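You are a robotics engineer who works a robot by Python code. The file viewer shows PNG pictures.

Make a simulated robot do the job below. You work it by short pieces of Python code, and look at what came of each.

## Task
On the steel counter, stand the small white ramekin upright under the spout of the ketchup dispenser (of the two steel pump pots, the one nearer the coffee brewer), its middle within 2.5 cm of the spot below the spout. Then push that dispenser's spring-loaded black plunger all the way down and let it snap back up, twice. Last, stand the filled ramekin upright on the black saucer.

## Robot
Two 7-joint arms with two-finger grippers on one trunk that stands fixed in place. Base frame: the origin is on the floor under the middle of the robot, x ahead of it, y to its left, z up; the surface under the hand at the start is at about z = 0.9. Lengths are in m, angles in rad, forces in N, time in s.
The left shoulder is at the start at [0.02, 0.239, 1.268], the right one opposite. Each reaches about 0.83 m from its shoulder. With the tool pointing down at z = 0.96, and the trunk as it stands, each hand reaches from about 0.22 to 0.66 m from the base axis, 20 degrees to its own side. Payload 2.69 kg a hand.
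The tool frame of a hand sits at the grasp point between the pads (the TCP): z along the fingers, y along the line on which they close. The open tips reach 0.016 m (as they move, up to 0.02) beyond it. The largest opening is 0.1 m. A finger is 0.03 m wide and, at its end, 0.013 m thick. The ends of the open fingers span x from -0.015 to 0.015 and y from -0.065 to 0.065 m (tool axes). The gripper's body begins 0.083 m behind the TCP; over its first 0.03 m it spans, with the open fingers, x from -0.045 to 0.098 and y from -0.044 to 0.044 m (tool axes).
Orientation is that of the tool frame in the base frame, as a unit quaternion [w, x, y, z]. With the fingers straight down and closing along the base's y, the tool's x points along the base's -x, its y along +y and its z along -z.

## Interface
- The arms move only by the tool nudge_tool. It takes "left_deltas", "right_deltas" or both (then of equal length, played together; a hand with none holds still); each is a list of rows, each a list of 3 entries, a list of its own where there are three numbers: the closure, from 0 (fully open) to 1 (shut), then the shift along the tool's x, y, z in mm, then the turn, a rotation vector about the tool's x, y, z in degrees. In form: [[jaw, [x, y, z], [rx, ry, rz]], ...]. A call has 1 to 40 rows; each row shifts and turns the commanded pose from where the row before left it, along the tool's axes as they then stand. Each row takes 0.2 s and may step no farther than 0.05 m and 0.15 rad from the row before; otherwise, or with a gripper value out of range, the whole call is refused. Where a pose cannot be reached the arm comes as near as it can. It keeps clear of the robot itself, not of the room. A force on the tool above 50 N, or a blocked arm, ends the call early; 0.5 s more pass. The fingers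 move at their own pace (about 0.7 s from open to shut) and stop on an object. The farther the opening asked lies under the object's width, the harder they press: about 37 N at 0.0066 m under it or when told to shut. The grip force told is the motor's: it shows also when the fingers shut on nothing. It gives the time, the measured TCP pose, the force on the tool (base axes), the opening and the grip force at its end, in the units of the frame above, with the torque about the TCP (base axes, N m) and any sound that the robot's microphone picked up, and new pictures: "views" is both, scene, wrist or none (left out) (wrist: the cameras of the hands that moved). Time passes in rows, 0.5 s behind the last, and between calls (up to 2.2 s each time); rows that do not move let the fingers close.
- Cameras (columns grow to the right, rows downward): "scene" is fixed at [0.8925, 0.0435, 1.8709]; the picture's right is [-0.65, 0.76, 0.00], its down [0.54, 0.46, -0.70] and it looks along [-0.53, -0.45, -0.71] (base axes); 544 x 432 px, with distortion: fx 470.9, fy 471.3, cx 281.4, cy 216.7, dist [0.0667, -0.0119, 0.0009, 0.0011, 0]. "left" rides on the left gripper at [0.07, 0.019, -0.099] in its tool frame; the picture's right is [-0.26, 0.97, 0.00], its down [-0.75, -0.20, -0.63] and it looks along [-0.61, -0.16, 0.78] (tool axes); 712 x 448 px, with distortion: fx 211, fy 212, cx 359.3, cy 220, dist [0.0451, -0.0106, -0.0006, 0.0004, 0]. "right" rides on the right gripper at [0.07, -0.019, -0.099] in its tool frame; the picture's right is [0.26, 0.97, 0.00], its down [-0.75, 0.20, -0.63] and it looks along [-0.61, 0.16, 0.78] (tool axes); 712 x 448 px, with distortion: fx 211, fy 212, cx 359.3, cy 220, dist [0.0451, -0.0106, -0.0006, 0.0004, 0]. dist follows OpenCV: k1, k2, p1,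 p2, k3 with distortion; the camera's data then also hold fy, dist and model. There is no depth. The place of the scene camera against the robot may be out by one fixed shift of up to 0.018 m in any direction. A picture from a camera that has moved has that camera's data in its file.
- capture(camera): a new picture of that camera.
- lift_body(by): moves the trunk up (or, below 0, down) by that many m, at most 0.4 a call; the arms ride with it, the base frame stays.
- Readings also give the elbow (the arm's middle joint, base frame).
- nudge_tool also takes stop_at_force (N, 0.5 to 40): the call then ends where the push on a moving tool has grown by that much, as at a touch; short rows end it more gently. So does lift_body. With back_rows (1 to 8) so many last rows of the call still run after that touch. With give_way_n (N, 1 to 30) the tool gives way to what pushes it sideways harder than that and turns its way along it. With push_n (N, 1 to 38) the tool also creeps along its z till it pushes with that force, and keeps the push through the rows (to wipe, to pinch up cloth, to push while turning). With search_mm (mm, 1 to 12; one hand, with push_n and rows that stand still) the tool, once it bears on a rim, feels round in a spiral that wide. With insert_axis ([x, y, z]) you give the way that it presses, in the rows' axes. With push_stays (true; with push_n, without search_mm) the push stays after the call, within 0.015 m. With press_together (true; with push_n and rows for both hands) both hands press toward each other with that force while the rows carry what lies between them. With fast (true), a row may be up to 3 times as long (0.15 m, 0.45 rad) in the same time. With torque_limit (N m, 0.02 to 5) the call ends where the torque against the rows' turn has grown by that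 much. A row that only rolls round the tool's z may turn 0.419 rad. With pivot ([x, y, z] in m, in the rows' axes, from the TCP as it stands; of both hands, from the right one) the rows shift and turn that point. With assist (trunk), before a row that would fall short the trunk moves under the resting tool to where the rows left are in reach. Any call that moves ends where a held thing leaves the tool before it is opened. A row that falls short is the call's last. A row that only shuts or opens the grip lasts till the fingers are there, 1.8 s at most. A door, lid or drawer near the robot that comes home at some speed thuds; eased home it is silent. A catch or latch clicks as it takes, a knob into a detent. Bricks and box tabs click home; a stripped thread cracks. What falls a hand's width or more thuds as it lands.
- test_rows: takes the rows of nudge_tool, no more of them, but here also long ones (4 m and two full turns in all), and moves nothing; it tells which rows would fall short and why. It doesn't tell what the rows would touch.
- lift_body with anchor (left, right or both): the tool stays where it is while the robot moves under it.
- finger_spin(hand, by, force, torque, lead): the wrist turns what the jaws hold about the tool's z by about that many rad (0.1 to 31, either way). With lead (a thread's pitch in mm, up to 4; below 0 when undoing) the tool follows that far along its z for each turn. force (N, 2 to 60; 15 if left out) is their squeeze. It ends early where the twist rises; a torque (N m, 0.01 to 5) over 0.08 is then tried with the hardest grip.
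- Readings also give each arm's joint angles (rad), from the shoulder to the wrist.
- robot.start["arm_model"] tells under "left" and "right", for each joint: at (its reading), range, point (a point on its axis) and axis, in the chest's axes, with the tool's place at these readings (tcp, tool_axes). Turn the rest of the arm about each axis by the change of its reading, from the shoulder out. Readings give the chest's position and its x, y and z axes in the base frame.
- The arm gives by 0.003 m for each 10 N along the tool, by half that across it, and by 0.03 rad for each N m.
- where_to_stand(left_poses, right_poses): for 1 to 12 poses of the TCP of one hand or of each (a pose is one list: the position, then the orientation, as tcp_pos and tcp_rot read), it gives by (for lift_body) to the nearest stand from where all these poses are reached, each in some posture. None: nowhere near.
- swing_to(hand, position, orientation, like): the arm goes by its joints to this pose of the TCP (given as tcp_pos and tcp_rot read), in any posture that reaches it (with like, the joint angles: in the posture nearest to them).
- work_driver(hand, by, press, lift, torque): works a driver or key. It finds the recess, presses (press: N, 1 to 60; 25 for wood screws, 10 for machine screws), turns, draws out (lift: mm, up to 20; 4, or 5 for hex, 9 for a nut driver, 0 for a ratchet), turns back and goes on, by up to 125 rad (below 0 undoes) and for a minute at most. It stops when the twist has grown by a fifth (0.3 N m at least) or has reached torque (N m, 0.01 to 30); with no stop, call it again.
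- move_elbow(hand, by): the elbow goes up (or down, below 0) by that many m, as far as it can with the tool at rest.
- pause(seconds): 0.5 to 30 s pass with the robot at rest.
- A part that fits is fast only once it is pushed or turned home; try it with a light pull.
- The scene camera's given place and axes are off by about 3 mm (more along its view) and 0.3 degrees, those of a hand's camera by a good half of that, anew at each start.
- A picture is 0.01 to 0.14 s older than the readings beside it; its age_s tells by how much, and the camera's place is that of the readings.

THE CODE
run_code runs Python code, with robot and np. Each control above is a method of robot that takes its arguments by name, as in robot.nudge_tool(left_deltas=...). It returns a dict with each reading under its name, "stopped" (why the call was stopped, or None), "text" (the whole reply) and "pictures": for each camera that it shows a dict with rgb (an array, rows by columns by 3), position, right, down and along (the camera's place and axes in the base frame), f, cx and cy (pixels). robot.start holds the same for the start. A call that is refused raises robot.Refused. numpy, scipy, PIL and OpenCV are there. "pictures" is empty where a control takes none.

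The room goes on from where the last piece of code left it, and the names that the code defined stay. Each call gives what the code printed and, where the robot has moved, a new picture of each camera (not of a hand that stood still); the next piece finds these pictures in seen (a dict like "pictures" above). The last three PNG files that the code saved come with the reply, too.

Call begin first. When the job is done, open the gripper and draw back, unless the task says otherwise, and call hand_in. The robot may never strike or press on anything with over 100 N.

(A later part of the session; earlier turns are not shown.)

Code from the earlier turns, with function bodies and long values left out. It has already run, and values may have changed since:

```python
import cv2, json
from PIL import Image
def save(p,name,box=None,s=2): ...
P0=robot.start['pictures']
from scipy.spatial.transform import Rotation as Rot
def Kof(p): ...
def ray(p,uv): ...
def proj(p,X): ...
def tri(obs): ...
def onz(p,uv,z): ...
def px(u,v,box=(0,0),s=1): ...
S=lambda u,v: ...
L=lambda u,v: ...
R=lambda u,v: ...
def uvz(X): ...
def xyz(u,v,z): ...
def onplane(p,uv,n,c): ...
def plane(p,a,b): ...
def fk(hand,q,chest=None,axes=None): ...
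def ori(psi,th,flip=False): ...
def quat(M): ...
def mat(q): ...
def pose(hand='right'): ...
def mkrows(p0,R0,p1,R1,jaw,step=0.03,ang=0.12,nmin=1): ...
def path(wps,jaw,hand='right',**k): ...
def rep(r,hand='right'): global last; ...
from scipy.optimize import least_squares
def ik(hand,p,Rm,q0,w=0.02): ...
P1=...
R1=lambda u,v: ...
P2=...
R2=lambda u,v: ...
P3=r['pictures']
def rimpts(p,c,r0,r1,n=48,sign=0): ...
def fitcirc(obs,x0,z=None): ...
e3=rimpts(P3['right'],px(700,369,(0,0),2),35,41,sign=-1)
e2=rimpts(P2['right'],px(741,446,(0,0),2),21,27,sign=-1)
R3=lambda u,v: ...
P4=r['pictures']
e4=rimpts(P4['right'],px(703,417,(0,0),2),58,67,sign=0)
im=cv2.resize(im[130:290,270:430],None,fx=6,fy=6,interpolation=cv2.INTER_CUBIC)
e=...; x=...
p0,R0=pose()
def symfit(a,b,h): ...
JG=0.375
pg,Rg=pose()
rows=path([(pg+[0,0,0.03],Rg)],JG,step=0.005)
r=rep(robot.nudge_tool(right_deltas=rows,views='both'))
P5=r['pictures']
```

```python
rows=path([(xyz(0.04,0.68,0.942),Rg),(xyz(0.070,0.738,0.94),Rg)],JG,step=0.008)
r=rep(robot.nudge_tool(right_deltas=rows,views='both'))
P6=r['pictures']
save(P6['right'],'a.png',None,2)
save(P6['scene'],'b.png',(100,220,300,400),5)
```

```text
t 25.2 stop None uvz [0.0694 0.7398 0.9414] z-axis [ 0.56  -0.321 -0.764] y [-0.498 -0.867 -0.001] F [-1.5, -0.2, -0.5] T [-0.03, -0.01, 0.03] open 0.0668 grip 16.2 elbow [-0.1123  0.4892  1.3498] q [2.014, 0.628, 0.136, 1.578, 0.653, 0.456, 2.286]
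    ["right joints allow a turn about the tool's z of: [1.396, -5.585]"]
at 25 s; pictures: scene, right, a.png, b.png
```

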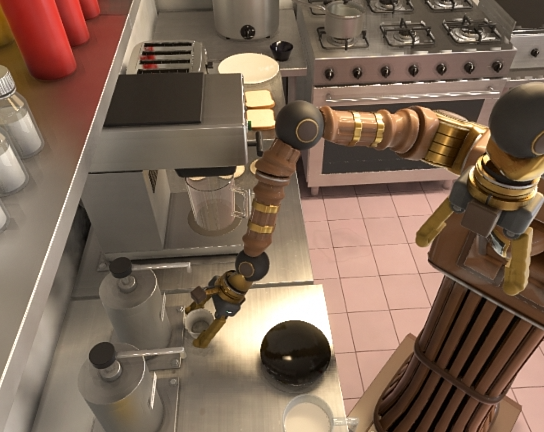

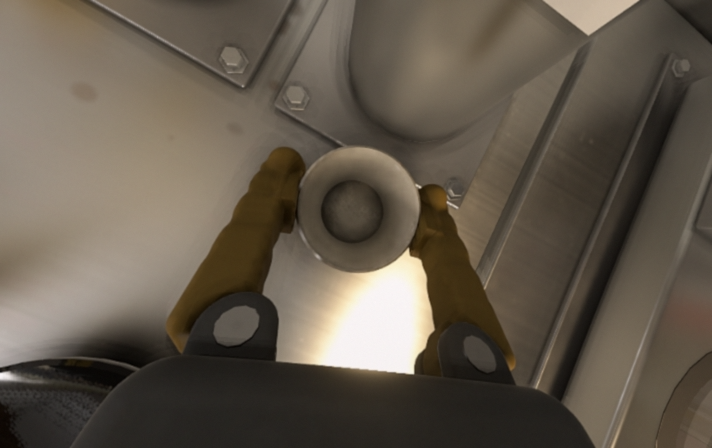

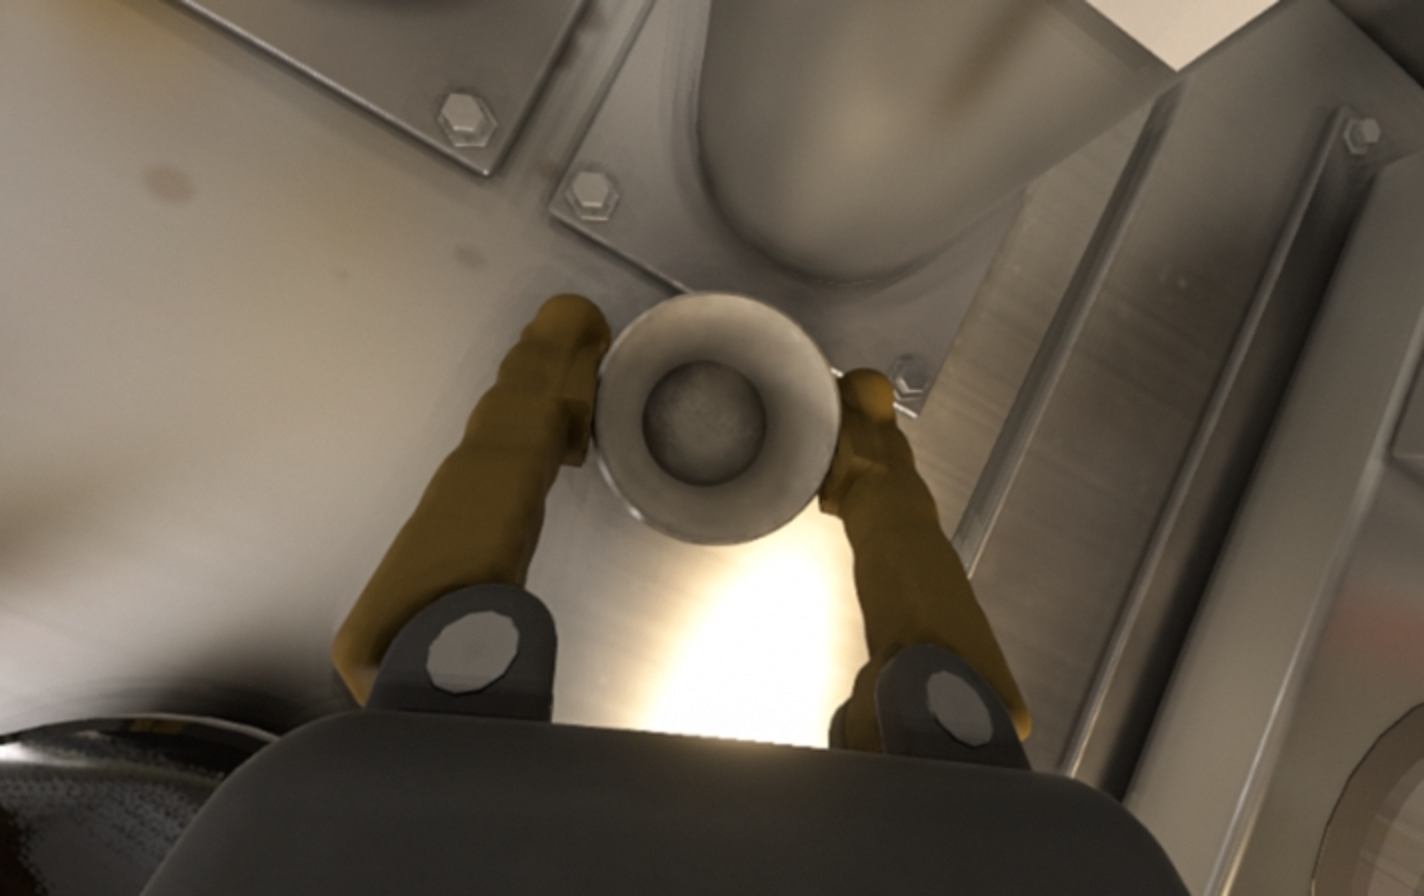

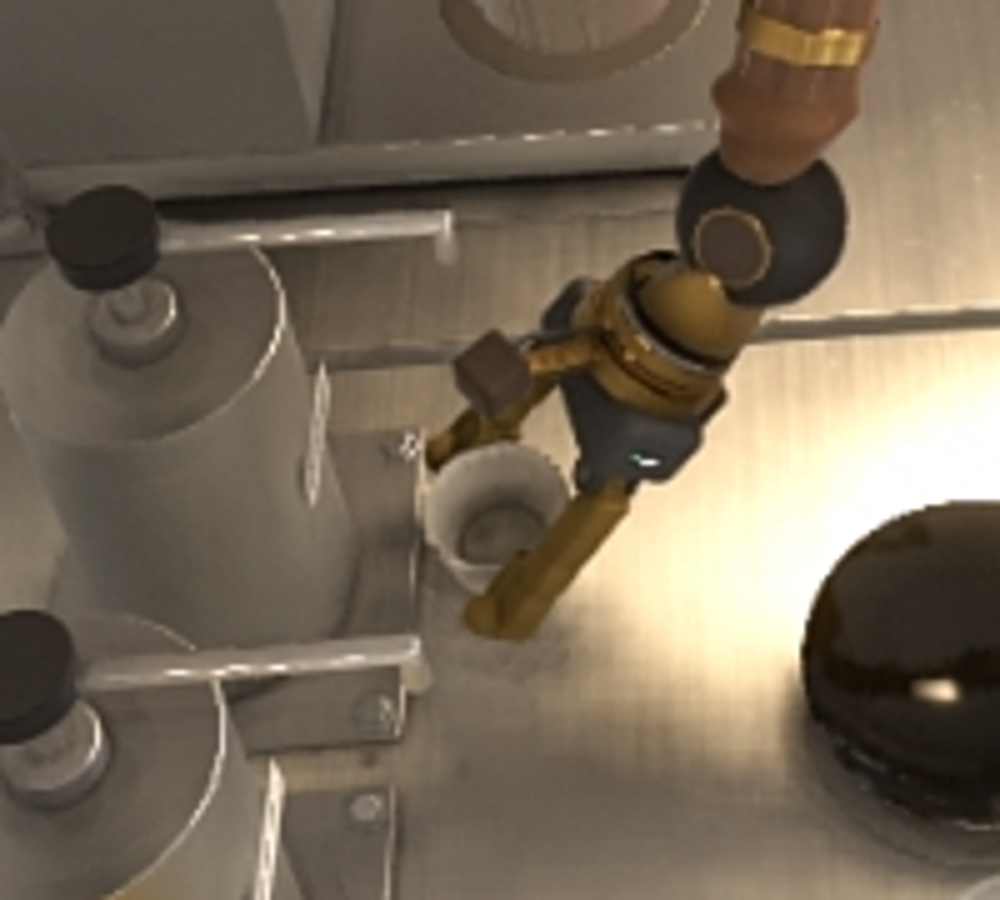

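```python
R6=lambda u,v:(P6['right'],px(u,v,(0,0),2))
OBS=dict(bolt1=[S(452,773),L(301,455),R(311,316),R1(253,133),R2(793,245),R3(783,77),(P5['right'],np.array([404,22.])),R6(911,376)],
 bolt2=[S(441,906),R(404,441),R1(634,344),R2(628,145),R6(590,189)],
 bolt3=[S(433,953),R(429,476),R1(738,388),R2(569,105),R6(463,112)],
 bolt4=[R(189,391),R1(159,430),R2(871,90)],
 spout=[S(473,678),L(215,640),R(375,497),R1(407,707)],
 pl=[S(301,662),L(178,805),R(223,590),R1(218,1025)],
 ram=[S(608.5,721),L(257,273),R(440,197),R2(741,446),R3(700,369),(P4['right'],px(703,417,(0,0),2))],
 cc=[S(806,712),R(668,3),R2(642,700)],
 pc1=[R(308,296),L(290,437),R1(230,68),R2(798,270),R3(788,120),R6(917,417)],
 bb=[S(641,641),L(50,92),R2(849,557),R3(865,544)],
 bb2=[S(256,664),L(68,565),R2(1057,119),R6(1364,131),(P1['right'],px(429,284,(0,0),2))],
 spot=[S(505,1028),R2(437,138),R6(168,184),(P1['right'],px(853,273,(0,0),2))],
 spot2=[S(480,861)][:0]+[R2(570,176),R6(470,256)])
def camid(p):
    if p is P0['scene']: return 0
    if p is P0['left']: return 1
    return 2
def corr(p,c):
    B=np.stack([p['right'],p['down'],p['along']],1);B2=B@Rot.from_rotvec(c[:3]).as_matrix()
    return {**p,'position':p['position']+B@c[3:],'right':B2[:,0],'down':B2[:,1],'along':B2[:,2]}
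def ba(OBS):
    names=list(OBS);X0=np.array([tri(OBS[n])[0] for n in names])
    sig=np.r_[[.005]*3,[.008]*3,[.004]*3,[.002]*3,[.004]*3,[.002]*3]
    def f(x):
        C=x[:18].reshape(3,6);X=x[18:].reshape(-1,3);res=[x[:18]/sig]
        for n,Xi in zip(names,X):
            for p,uv in OBS[n]: res.append((proj(corr(p,C[camid(p)]),Xi)[0]-uv)/0.7)
        return np.concatenate(res)
    s=least_squares(f,np.r_[np.zeros(18),X0.ravel()],x_scale=0.01,loss='soft_l1',f_scale=2)
    C=s.x[:18].reshape(3,6);X=dict(zip(names,s.x[18:].reshape(-1,3)))
    print(C.round(4))
    for n in names: print(n,uvz(X[n]),[float(np.linalg.norm(proj(corr(p,C[camid(p)]),X[n])[0]-uv).round(1)) for p,uv in OBS[n]])
    return C,X
CC,XX=ba(OBS)
e6=rimpts(P6['right'],px(718,418,(0,0),2),58,66,sign=0)
def fitr(p,e,z0,rad=0.0337):
    def f(x): return np.array([(np.linalg.norm(onz(p,uv,x[2])[:2]-x[:2])-rad)*1000 for uv in e])
    c=onz(p,e.mean(0),z0)
    return least_squares(f,c,loss='soft_l1',f_scale=0.3,x_scale=0.01).x
c=fitr(corr(P6['right'],CC[2]),e6,0.95);print('ramekin',uvz(c),'tcp',uvz(pose()[0]))
```

```text
[[ 0.0034 -0.0005 -0.0039 -0.0033  0.0007  0.0101]
 [-0.0002  0.0018 -0.0001 -0.0001 -0.0002  0.    ]
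 [ 0.0007 -0.0034  0.0016  0.0021  0.0038  0.0018]]
bolt1 [9.000e-04 7.925e-01 9.071e-01] [1.2, 0.8, 0.8, 0.5, 0.4, 1.6, 1.0, 0.6]
bolt2 [0.137  0.7911 0.909 ] [1.2, 0.8, 0.5, 0.8, 0.7]
bolt3 [0.1803 0.7912 0.91  ] [0.3, 0.9, 2.4, 0.4, 0.3]
bolt4 [2.000e-04 9.287e-01 9.062e-01] [0.4, 0.2, 0.1]
spout [0.0694 0.736  1.134 ] [0.4, 0.8, 1.3, 0.5]
pl [0.0692 0.8599 1.1615] [1.2, 1.0, 0.6, 0.3]
ram [-0.0259  0.6371  0.9327] [1.1, 0.3, 0.6, 0.4, 1.6, 1.2]
cc [-0.0469  0.4441  0.9029] [0.8, 1.6, 1.4]
pc1 [-0.0119  0.7818  0.9   ] [0.7, 0.5, 1.0, 0.4, 0.8, 0.5]
bb [-0.1471  0.601   0.9069] [1.0, 0.1, 0.5, 0.8]
bb2 [-0.148   0.9983  0.9069] [0.2, 0.9, 1.0, 0.7, 0.3]
spot [0.2441 0.7285 0.9019] [0.7, 0.6, 0.3, 0.3]
spot2 [0.1613 0.7522 0.9053] [0.3, 0.1]
ramekin [0.0664 0.7374 0.9485] tcp [0.0694 0.7398 0.9414]
at 25 s; pictures: none, as the robot has not moved
```

```python
p0,R0=pose()
rows=mkrows(p0,R0,p0+xyz(0.0025,-0.002,-0.008),R0,JG,step=0.003)
r=rep(robot.nudge_tool(right_deltas=rows))
p0,R0=pose()
rows=mkrows(p0,R0,p0+[0,0,0.921-p0[2]],R0,JG,step=0.001)
r=rep(robot.nudge_tool(right_deltas=rows,stop_at_force=2.5,views='both'))
r=rep(robot.pause(seconds=0.6))
```

```text
t 26.2 stop None uvz [0.0709 0.7382 0.9335] z-axis [ 0.56  -0.321 -0.764] y [-0.498 -0.867 -0.001] F [-0.2, 0.3, -0.3] T [0.0, 0.02, 0.01] open 0.0668 grip 16.0 elbow [-0.1071  0.4907  1.3451] q [1.988, 0.63, 0.155, 1.571, 0.639, 0.469, 2.297]
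    ["right joints allow a turn about the tool's z of: [1.396, -5.411]"]
t 29.4 stop stopped in row 13 (right hand): the force on the tool changed by as much as was asked; the commanded pose now lies on the row's line, as far along as the tool got uvz [0.0716 0.7382 0.9239] z-axis [ 0.56  -0.321 -0.764] y [-0.498 -0.867 -0.001] F [0.0, -0.2, -0.5] T [0.02, 0.01, 0.01] open 0.0668 grip 16.2 elbow [-0.1081  0.4962  1.3358] q [1.957, 0.637, 0.175, 1.552, 0.621, 0.475, 2.302]
    ["right joints allow a turn about the tool's z of: [1.396, -5.411]", "stopped in row 13 (right hand): the force on the tool changed by as much as was asked; the commanded pose now lies on the row's line, as far along as the tool got"]
t 30.0 stop None uvz [0.0712 0.7383 0.9242] z-axis [ 0.56  -0.321 -0.764] y [-0.498 -0.867 -0.001] F [-0.4, 0.2, -0.7] T [0.0, 0.04, -0.01] open 0.0668 grip 15.7 elbow [-0.1081  0.4962  1.3358] q [1.957, 0.639, 0.175, 1.553, 0.621, 0.475, 2.302]
at 30 s; pictures: scene, right
```

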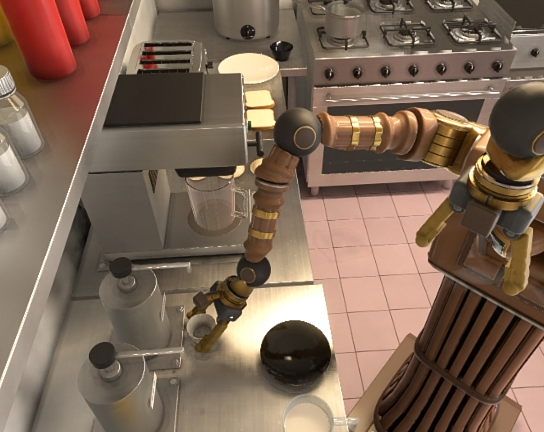

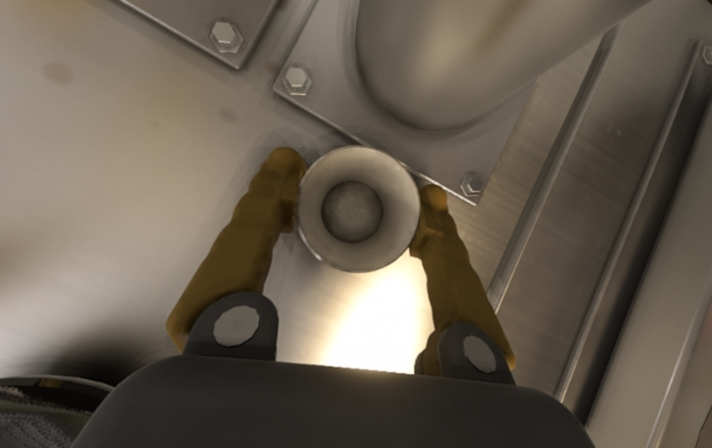

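```python
pplace,Rplace=pose()
r=rep(robot.nudge_tool(right_deltas=[[j,[0,0,0],[0,0,0]] for j in (0.32,0.26,0.18,0.08,0.0)]))
H=np.array([np.cos(np.radians(-30)),np.sin(np.radians(-30)),0])
rows=path([(pplace-0.04*H+[0,0,0.02],Rplace),(pplace-0.09*H+[0,0,0.05],Rplace),(pplace-0.11*H+[0,0,0.10],Rplace)],0,step=0.012)
r=rep(robot.nudge_tool(right_deltas=rows,views='both'))
P7=r['pictures']
save(P7['right'],'a.png',None,2)
save(P7['scene'],'b.png',(100,220,300,400),5)
```

```text
t 32.3 stop None uvz [0.0708 0.737  0.9255] z-axis [ 0.56  -0.318 -0.765] y [-0.5   -0.866 -0.006] F [0.1, 0.0, -0.6] T [-0.01, 0.0, -0.03] open 0.1 grip 0.0 elbow [-0.1095  0.4958  1.3406] q [1.957, 0.641, 0.176, 1.552, 0.623, 0.475, 2.302]
    ["right joints allow a turn about the tool's z of: [1.396, -5.411]"]
t 35.8 stop None uvz [0.0455 0.6315 1.0208] z-axis [ 0.558 -0.325 -0.763] y [-0.501 -0.866  0.002] F [-0.2, 0.0, 0.3] T [-0.01, -0.02, 0.0] open 0.1 grip 0.0 elbow [-0.1693  0.4613  1.4331] q [2.414, 0.696, 0.047, 2.138, 0.641, 0.75, 2.309]
    ["right joints allow a turn about the tool's z of: [1.222, -3.665]"]
at 36 s; pictures: scene, right, a.png, b.png
```

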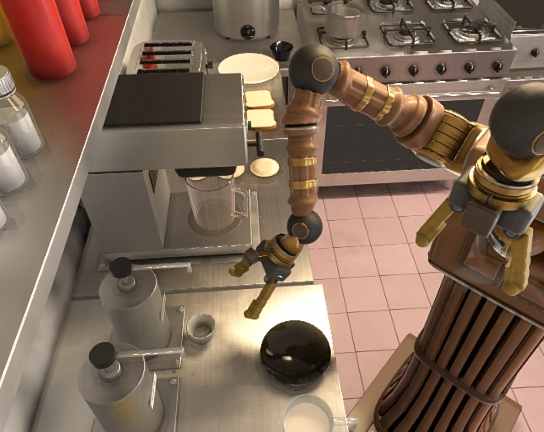

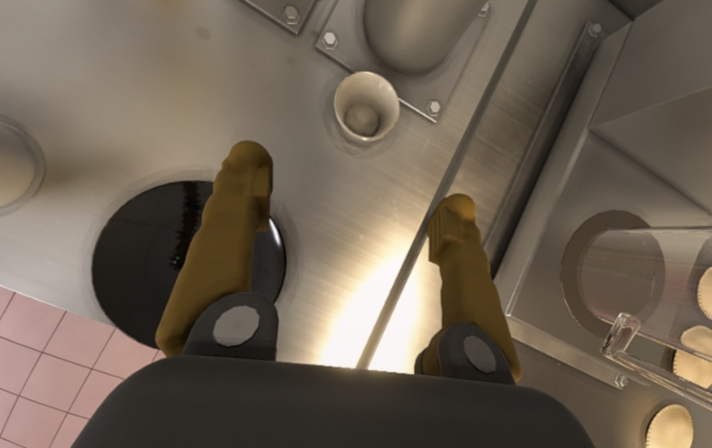

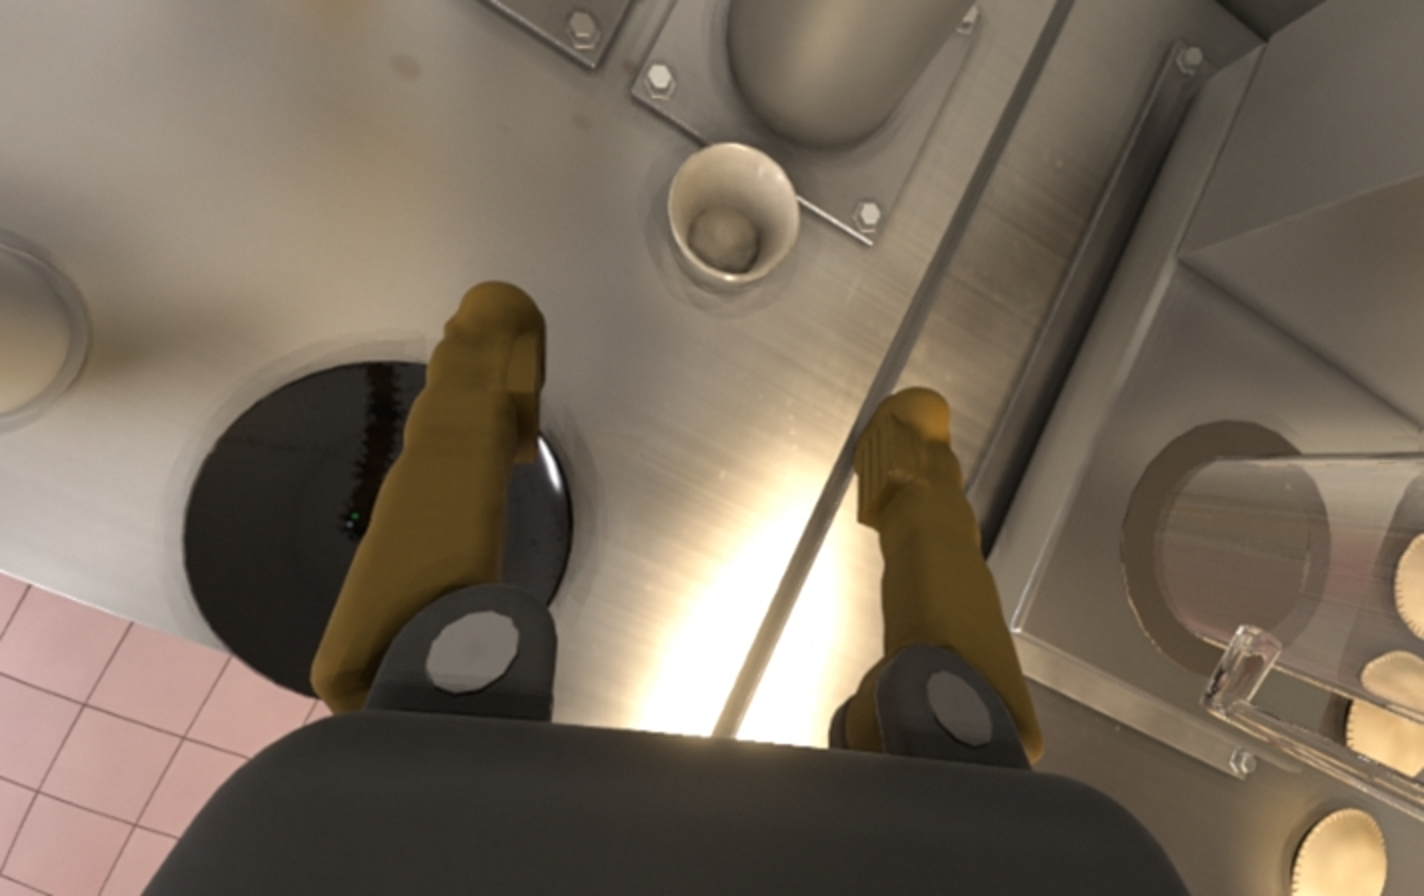

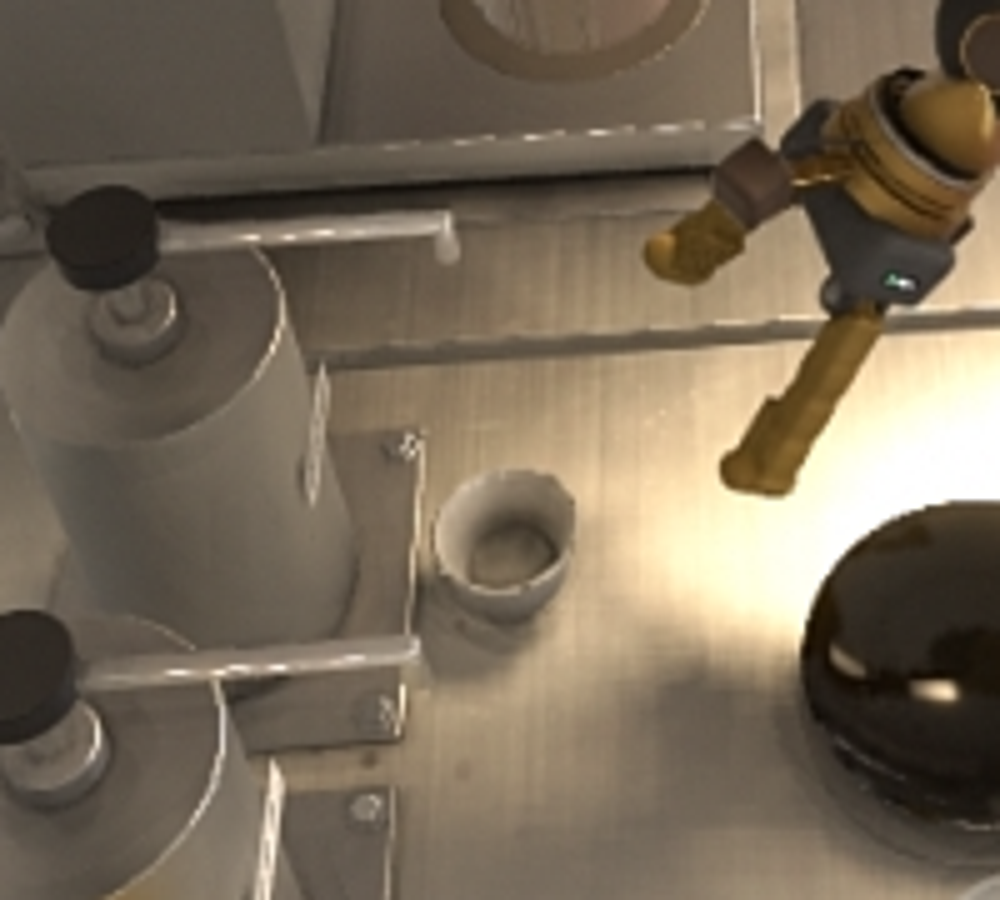

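```python
RP=ori(-30,55,True)
wps=[(xyz(0.06,0.66,1.12),ori(-30,42,True)),(xyz(0.07,0.68,1.21),ori(-30,45,True)),(xyz(0.075,0.775,1.235),RP)]
rows=path(wps,0,step=0.015)
t=robot.test_rows(right_deltas=path(wps+[(xyz(0.069,0.86,1.20),RP),(xyz(0.069,0.86,1.11),RP)],0,step=0.02))['text'];print(len(rows),t)
if 'short' not in t:
    r=rep(robot.nudge_tool(right_deltas=rows,views='both'))
    P8=r['pictures']
    save(P8['right'],'a.png',None,2)
    print(uvz(P8['right']['position']))
```

```text
21 every row is in reach
t 41.5 stop None uvz [0.073  0.7761 1.2366] z-axis [ 0.707 -0.406 -0.579] y [-0.497 -0.868  0.002] F [0.2, 0.4, 0.3] T [-0.01, 0.01, 0.01] open 0.1 grip 0.1 elbow [-0.1281  0.3856  1.5184] q [2.67, 0.382, -0.18, 1.682, 1.248, 0.297, 1.803]
    ["right joints allow a turn about the tool's z of: [1.571, -6.283]"]
[0.082  0.7343 1.351 ]
at 41 s; pictures: scene, right, a.png
```

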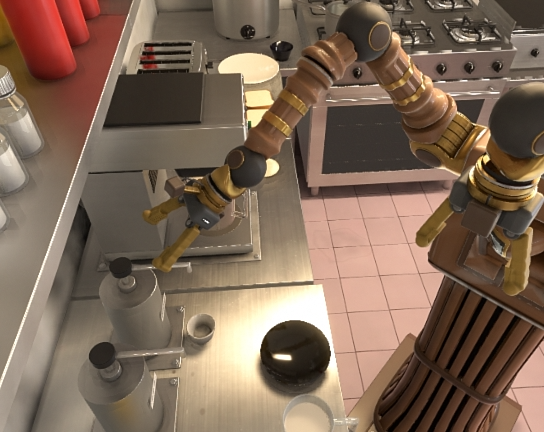

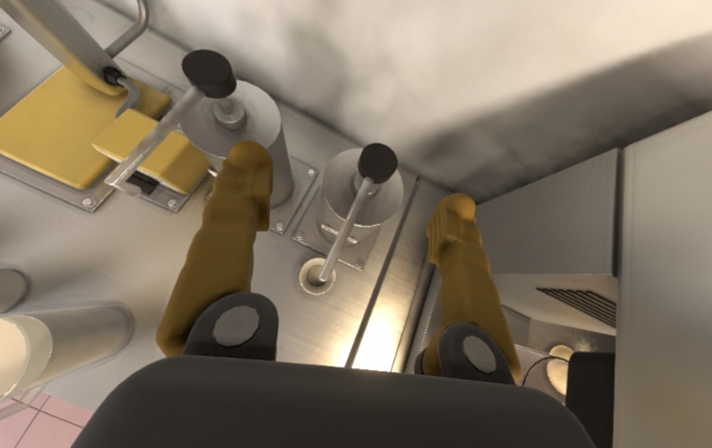

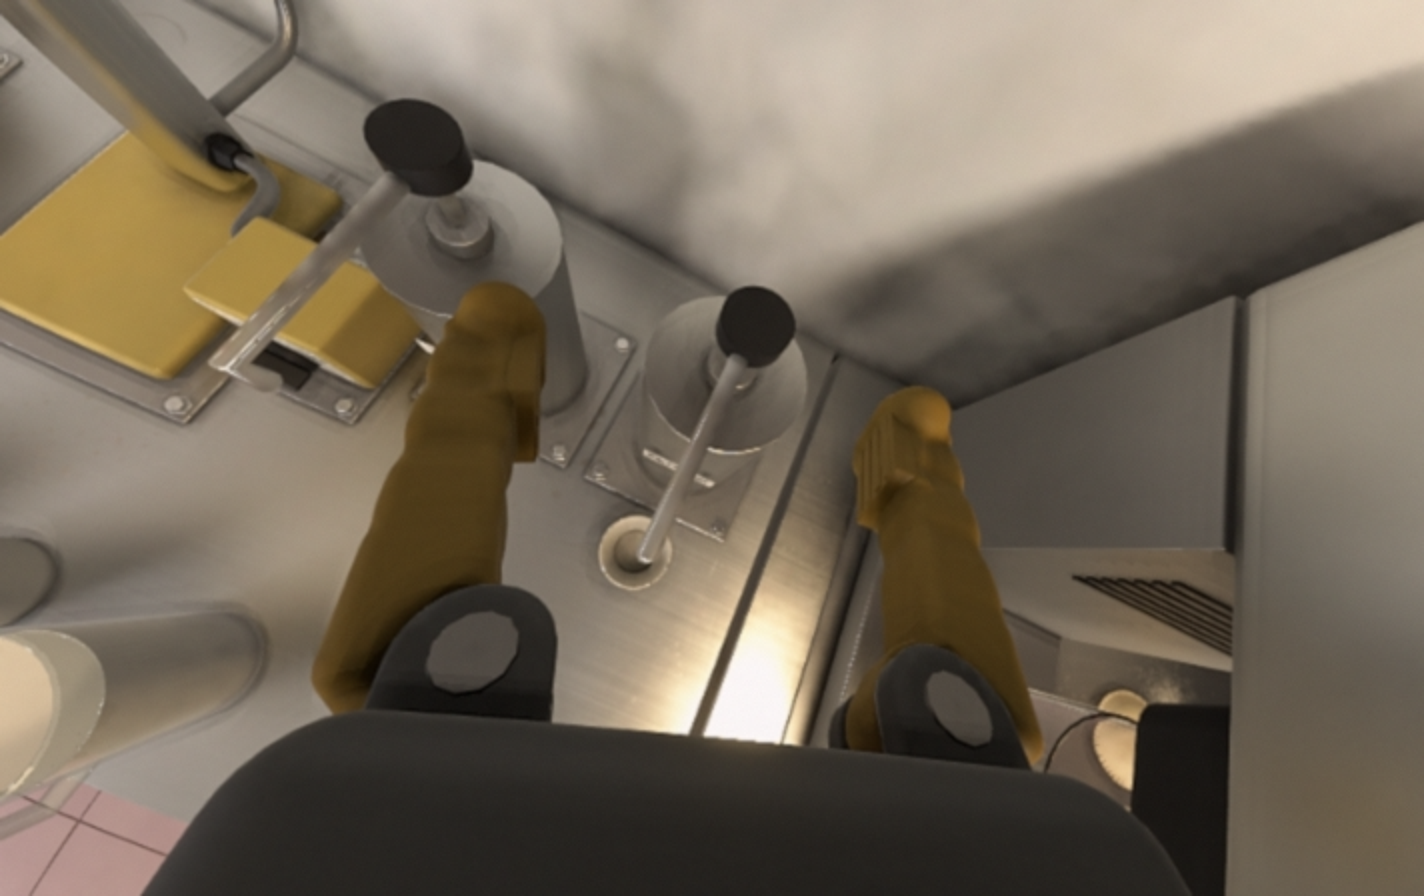

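```python
c8=corr(P8['right'],CC[2])
print('nozzle',uvz(onz(c8,px(647,555,(0,0),2),1.15)),'ramekin',uvz(onz(c8,px(636,552,(0,0),2),0.9327)))
print('ramekin',uvz(tri([(c8,px(636,552,(0,0),2)),(corr(P7['right'],CC[2]),px(733,211,(0,0),2)),(corr(P7['scene'],CC[0]),px(505,532,(100,220),5))])[0]))
X,e=tri([(corr(p,CC[camid(p)]),uv) for p,uv in OBS['pl']]+[(c8,px(756,321,(0,0),2))]);print('plunger',uvz(X),e)
print('radius',np.linalg.norm(onz(c8,px(795,323,(0,0),2),X[2])-onz(c8,px(718,318,(0,0),2),X[2]))/2)
PL=X
rows=[[1,[0,0,0],[0,0,0]]]+path([(PL-0.003*H+[0,0,0.06],RP),(PL-0.003*H+[0,0,0.04],RP)],1,step=0.01)
r=rep(robot.nudge_tool(right_deltas=rows,views='both'))
P9=r['pictures']
save(P9['right'],'a.png',(200,90,520,330),4)
save(P9['scene'],'b.png',(70,180,270,360),5)
```

```text
nozzle [0.0694 0.7348 1.15  ] ramekin [0.07   0.7357 0.9327]
ramekin [0.0695 0.7359 0.9345]
plunger [0.0692 0.8603 1.1615] [array([-0.3,  1.2]), array([-1. , -0.1]), array([0.4, 0.5]), array([-0.3,  0.2]), array([0.9, 0.9])]
radius 0.02067023929586666
t 45.2 stop None uvz [0.0691 0.8589 1.2032] z-axis [ 0.707 -0.409 -0.578] y [-0.503 -0.864 -0.004] F [0.3, -0.3, 0.0] T [0.02, -0.03, -0.01] open 0.0 grip 34.7 elbow [-0.1077  0.4407  1.4603] q [2.41, 0.468, -0.155, 1.312, 1.646, 0.195, 1.361]
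    ["right joints allow a turn about the tool's z of: [2.618, -4.189]"]
at 45 s; pictures: scene, right, a.png, b.png
```

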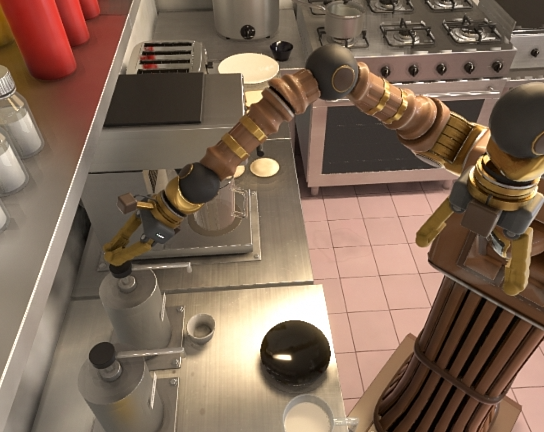

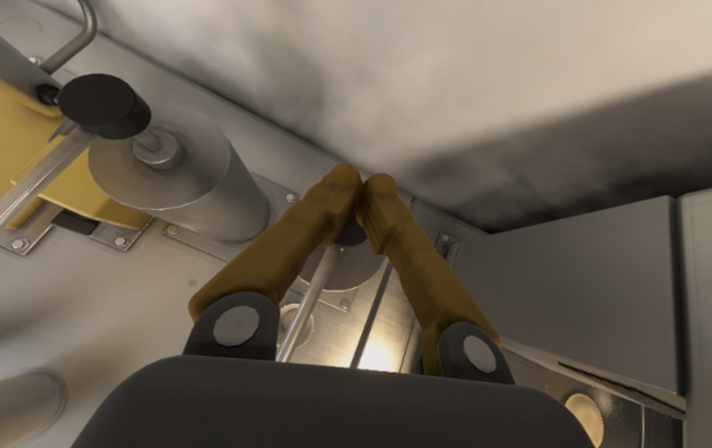

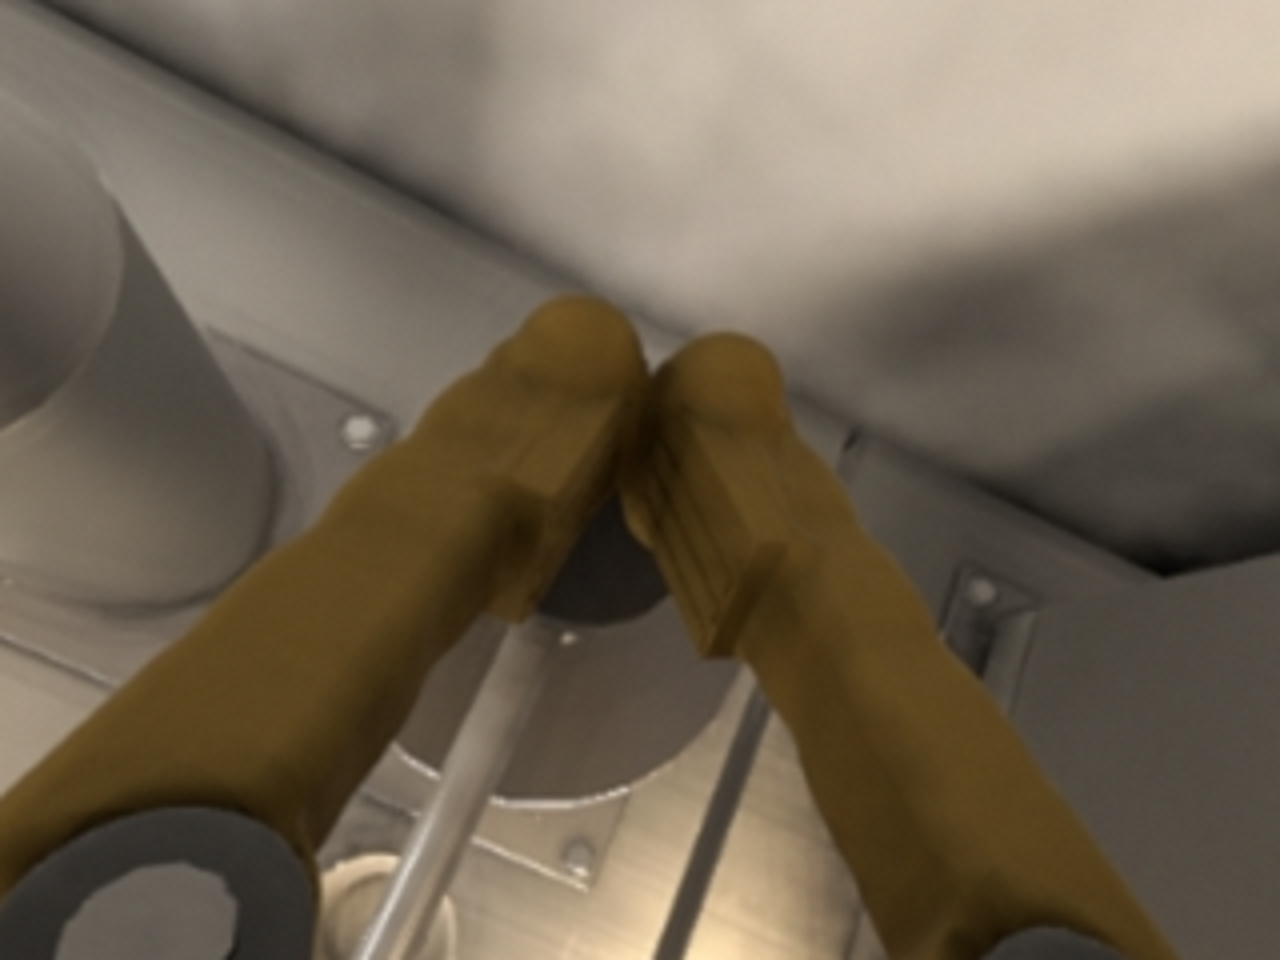

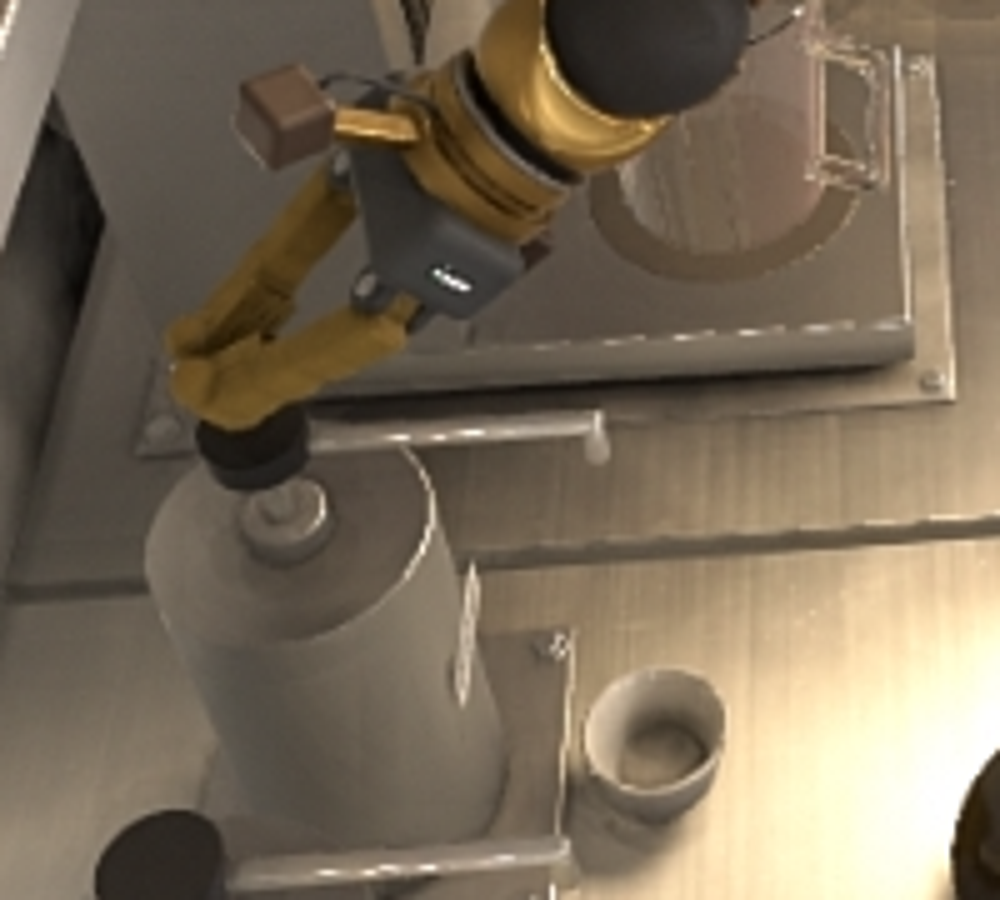

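```python
def vmove(dz,jaw,step,**k):
    p0,R0=pose()
    return rep(robot.nudge_tool(right_deltas=mkrows(p0,R0,p0+[0,0,dz],R0,jaw,step=step),**k))
p0,R0=pose()
r=rep(robot.nudge_tool(right_deltas=mkrows(p0,R0,p0-0.002*H+[0,0,-0.008],R0,1,step=0.004)))
r=vmove(-0.025,1,0.002,stop_at_force=3,views='both')
save(r['pictures']['right'],'a.png',(200,90,520,330),4)
save(r['pictures']['scene'],'b.png',(70,180,270,360),5)
```

```text
t 47.3 stop None uvz [0.0694 0.8569 1.1963] z-axis [ 0.707 -0.409 -0.578] y [-0.503 -0.864 -0.004] F [0.4, -0.2, -0.1] T [0.01, 0.02, -0.04] open 0.0 grip 35.0 elbow [-0.0972  0.4371  1.4605] q [2.395, 0.431, -0.202, 1.328, 1.585, 0.152, 1.475]
    ["right joints allow a turn about the tool's z of: [2.618, -4.363]"]
t 49.9 stop stopped in row 10 (right hand): the force on the tool changed by as much as was asked; the commanded pose now lies on the row's line, as far along as the tool got uvz [0.0679 0.8563 1.1822] z-axis [ 0.702 -0.41  -0.583] y [-0.505 -0.863 -0.001] F [-1.0, 0.0, 2.9] T [-0.02, 0.0, 0.01] open 0.0 grip 32.4 elbow [-0.0982  0.4413  1.4535] q [2.37, 0.449, -0.185, 1.328, 1.464, 0.159, 1.583]
    ["right joints allow a turn about the tool's z of: [2.618, -6.283]", "stopped in row 10 (right hand): the force on the tool changed by as much as was asked; the commanded pose now lies on the row's line, as far along as the tool got"]
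at 50 s; pictures: scene, right, a.png, b.png
```

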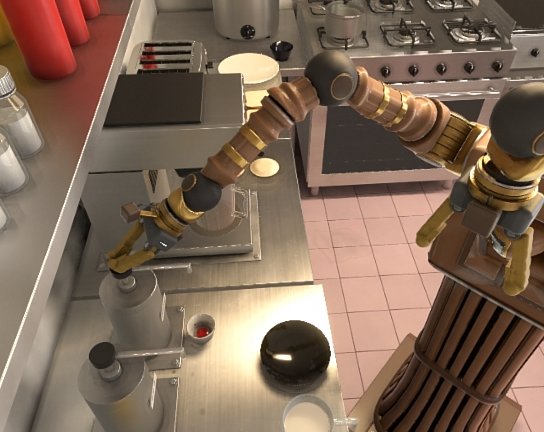

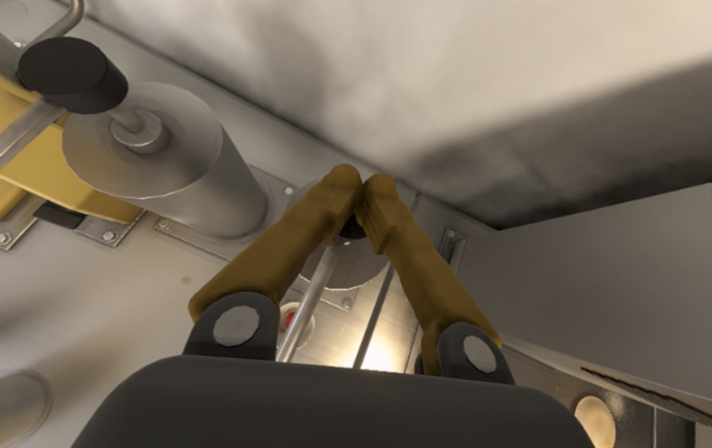

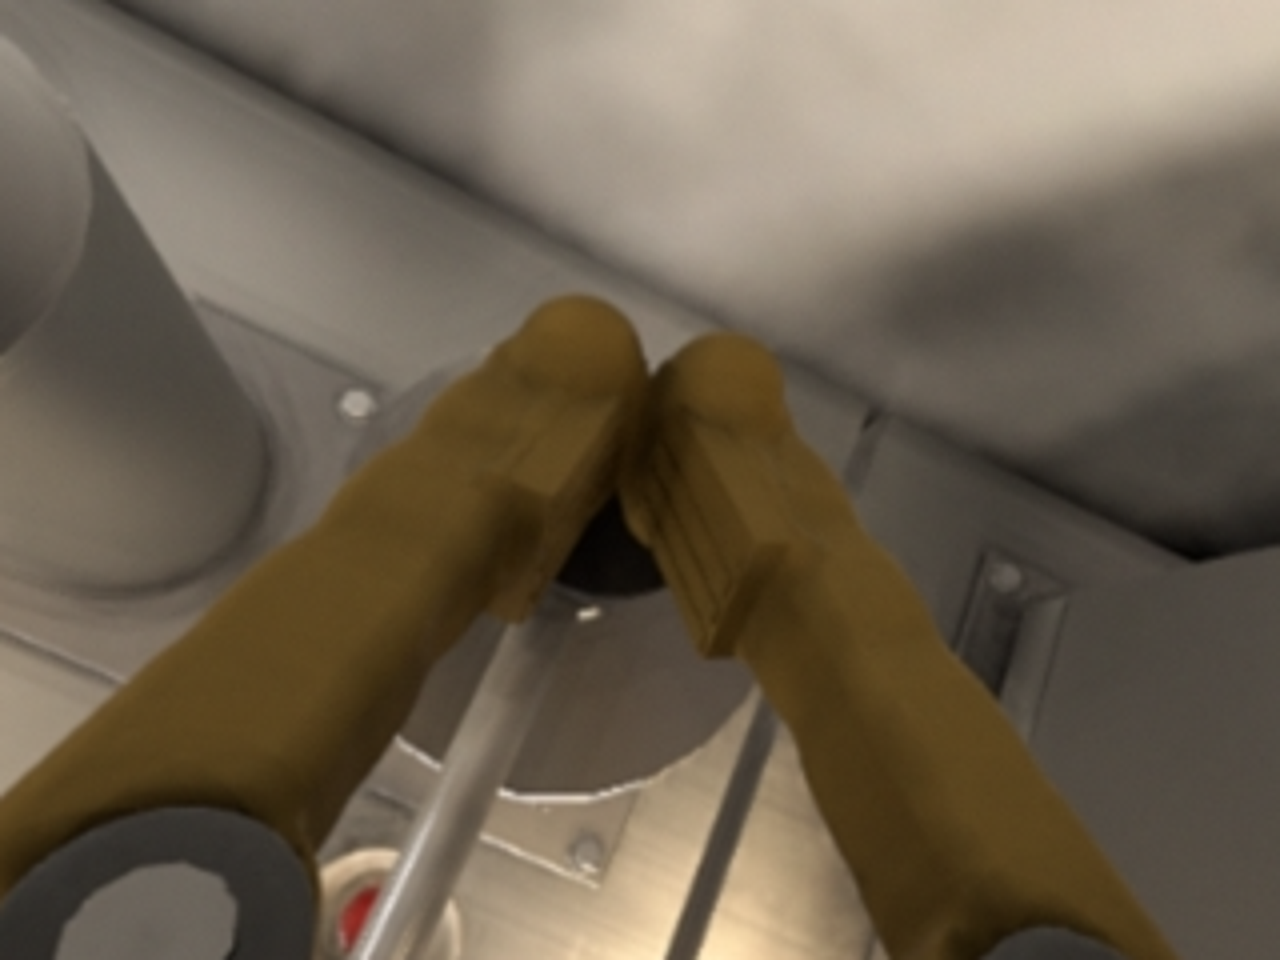

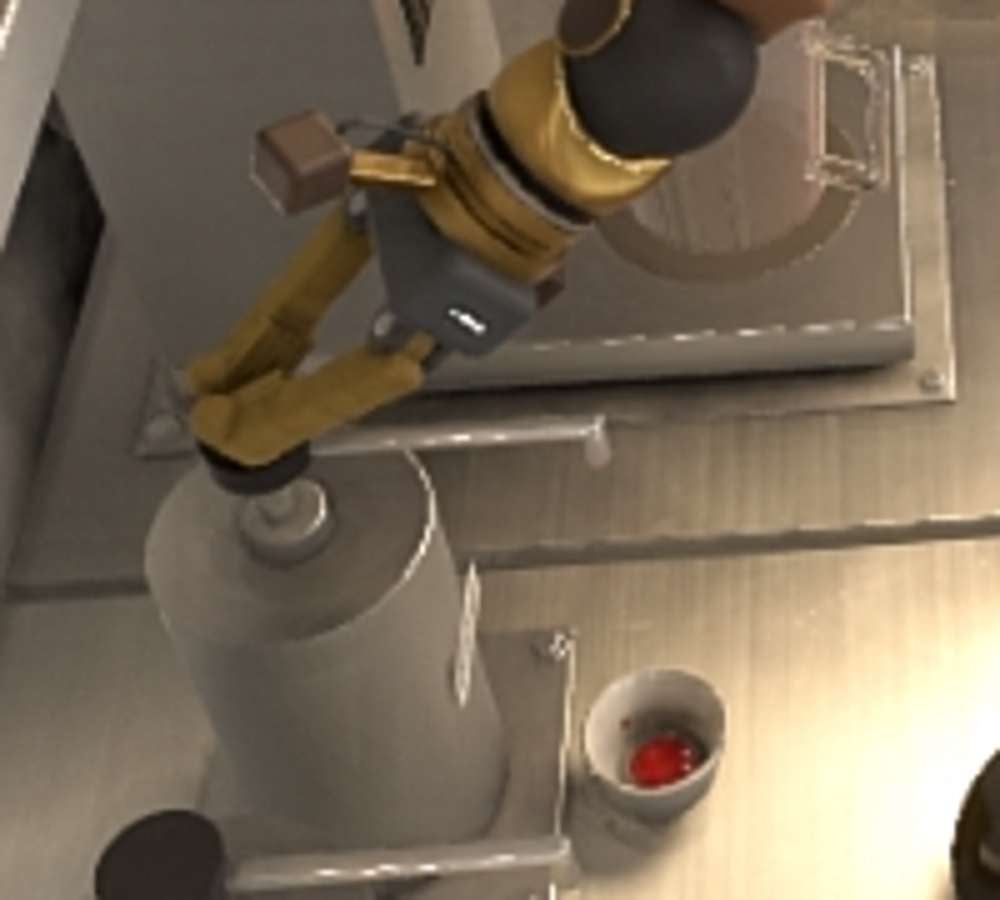

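```python
log=[]
for i in range(6):
    r=vmove(-0.008,1,0.002,stop_at_force=12,views='both')
    log.append((pose()[0][2],r['right_wrist_force'][2]))
    if r['stopped'] or r['right_wrist_force'][2]>22: break
print(log)
save(r['pictures']['right'],'a.png',(200,90,520,390),3)
save(r['pictures']['scene'],'b.png',(70,180,270,360),5)
```

```text
t 52.0 stop None uvz [0.0694 0.8549 1.1761] z-axis [ 0.706 -0.409 -0.578] y [-0.502 -0.865 -0.001] F [2.2, -2.3, 7.9] T [-0.12, -0.03, -0.01] open 0.0 grip 31.8 elbow [-0.1094  0.4465  1.4464] q [2.372, 0.49, -0.131, 1.335, 1.335, 0.204, 1.656]
    ["right joints allow a turn about the tool's z of: [1.571, -6.283]"]
t 53.8 stop None uvz [0.0685 0.8567 1.171 ] z-axis [ 0.712 -0.41  -0.57 ] y [-0.5   -0.866 -0.002] F [3.1, -1.2, 12.0] T [-0.08, -0.11, 0.01] open 0.0 grip 31.7 elbow [-0.1148  0.4505  1.4446] q [2.363, 0.522, -0.093, 1.34, 1.227, 0.23, 1.726]
    ["right joints allow a turn about the tool's z of: [1.745, -6.283]"]
t 55.2 stop None uvz [0.0688 0.8551 1.1706] z-axis [ 0.716 -0.412 -0.564] y [-0.5   -0.866 -0.002] F [1.4, -3.6, 23.1] T [-0.09, -0.1, -0.01] open 0.0 grip 32.2 elbow [-0.1228  0.4545  1.4395] q [2.358, 0.543, -0.066, 1.34, 1.169, 0.251, 1.758]
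    ["right joints allow a turn about the tool's z of: [1.745, -6.283]"]
[(np.float64(1.1761), 7.9), (np.float64(1.171), 12.0), (np.float64(1.1706), 23.1)]
at 55 s; pictures: scene, right, a.png, b.png
```

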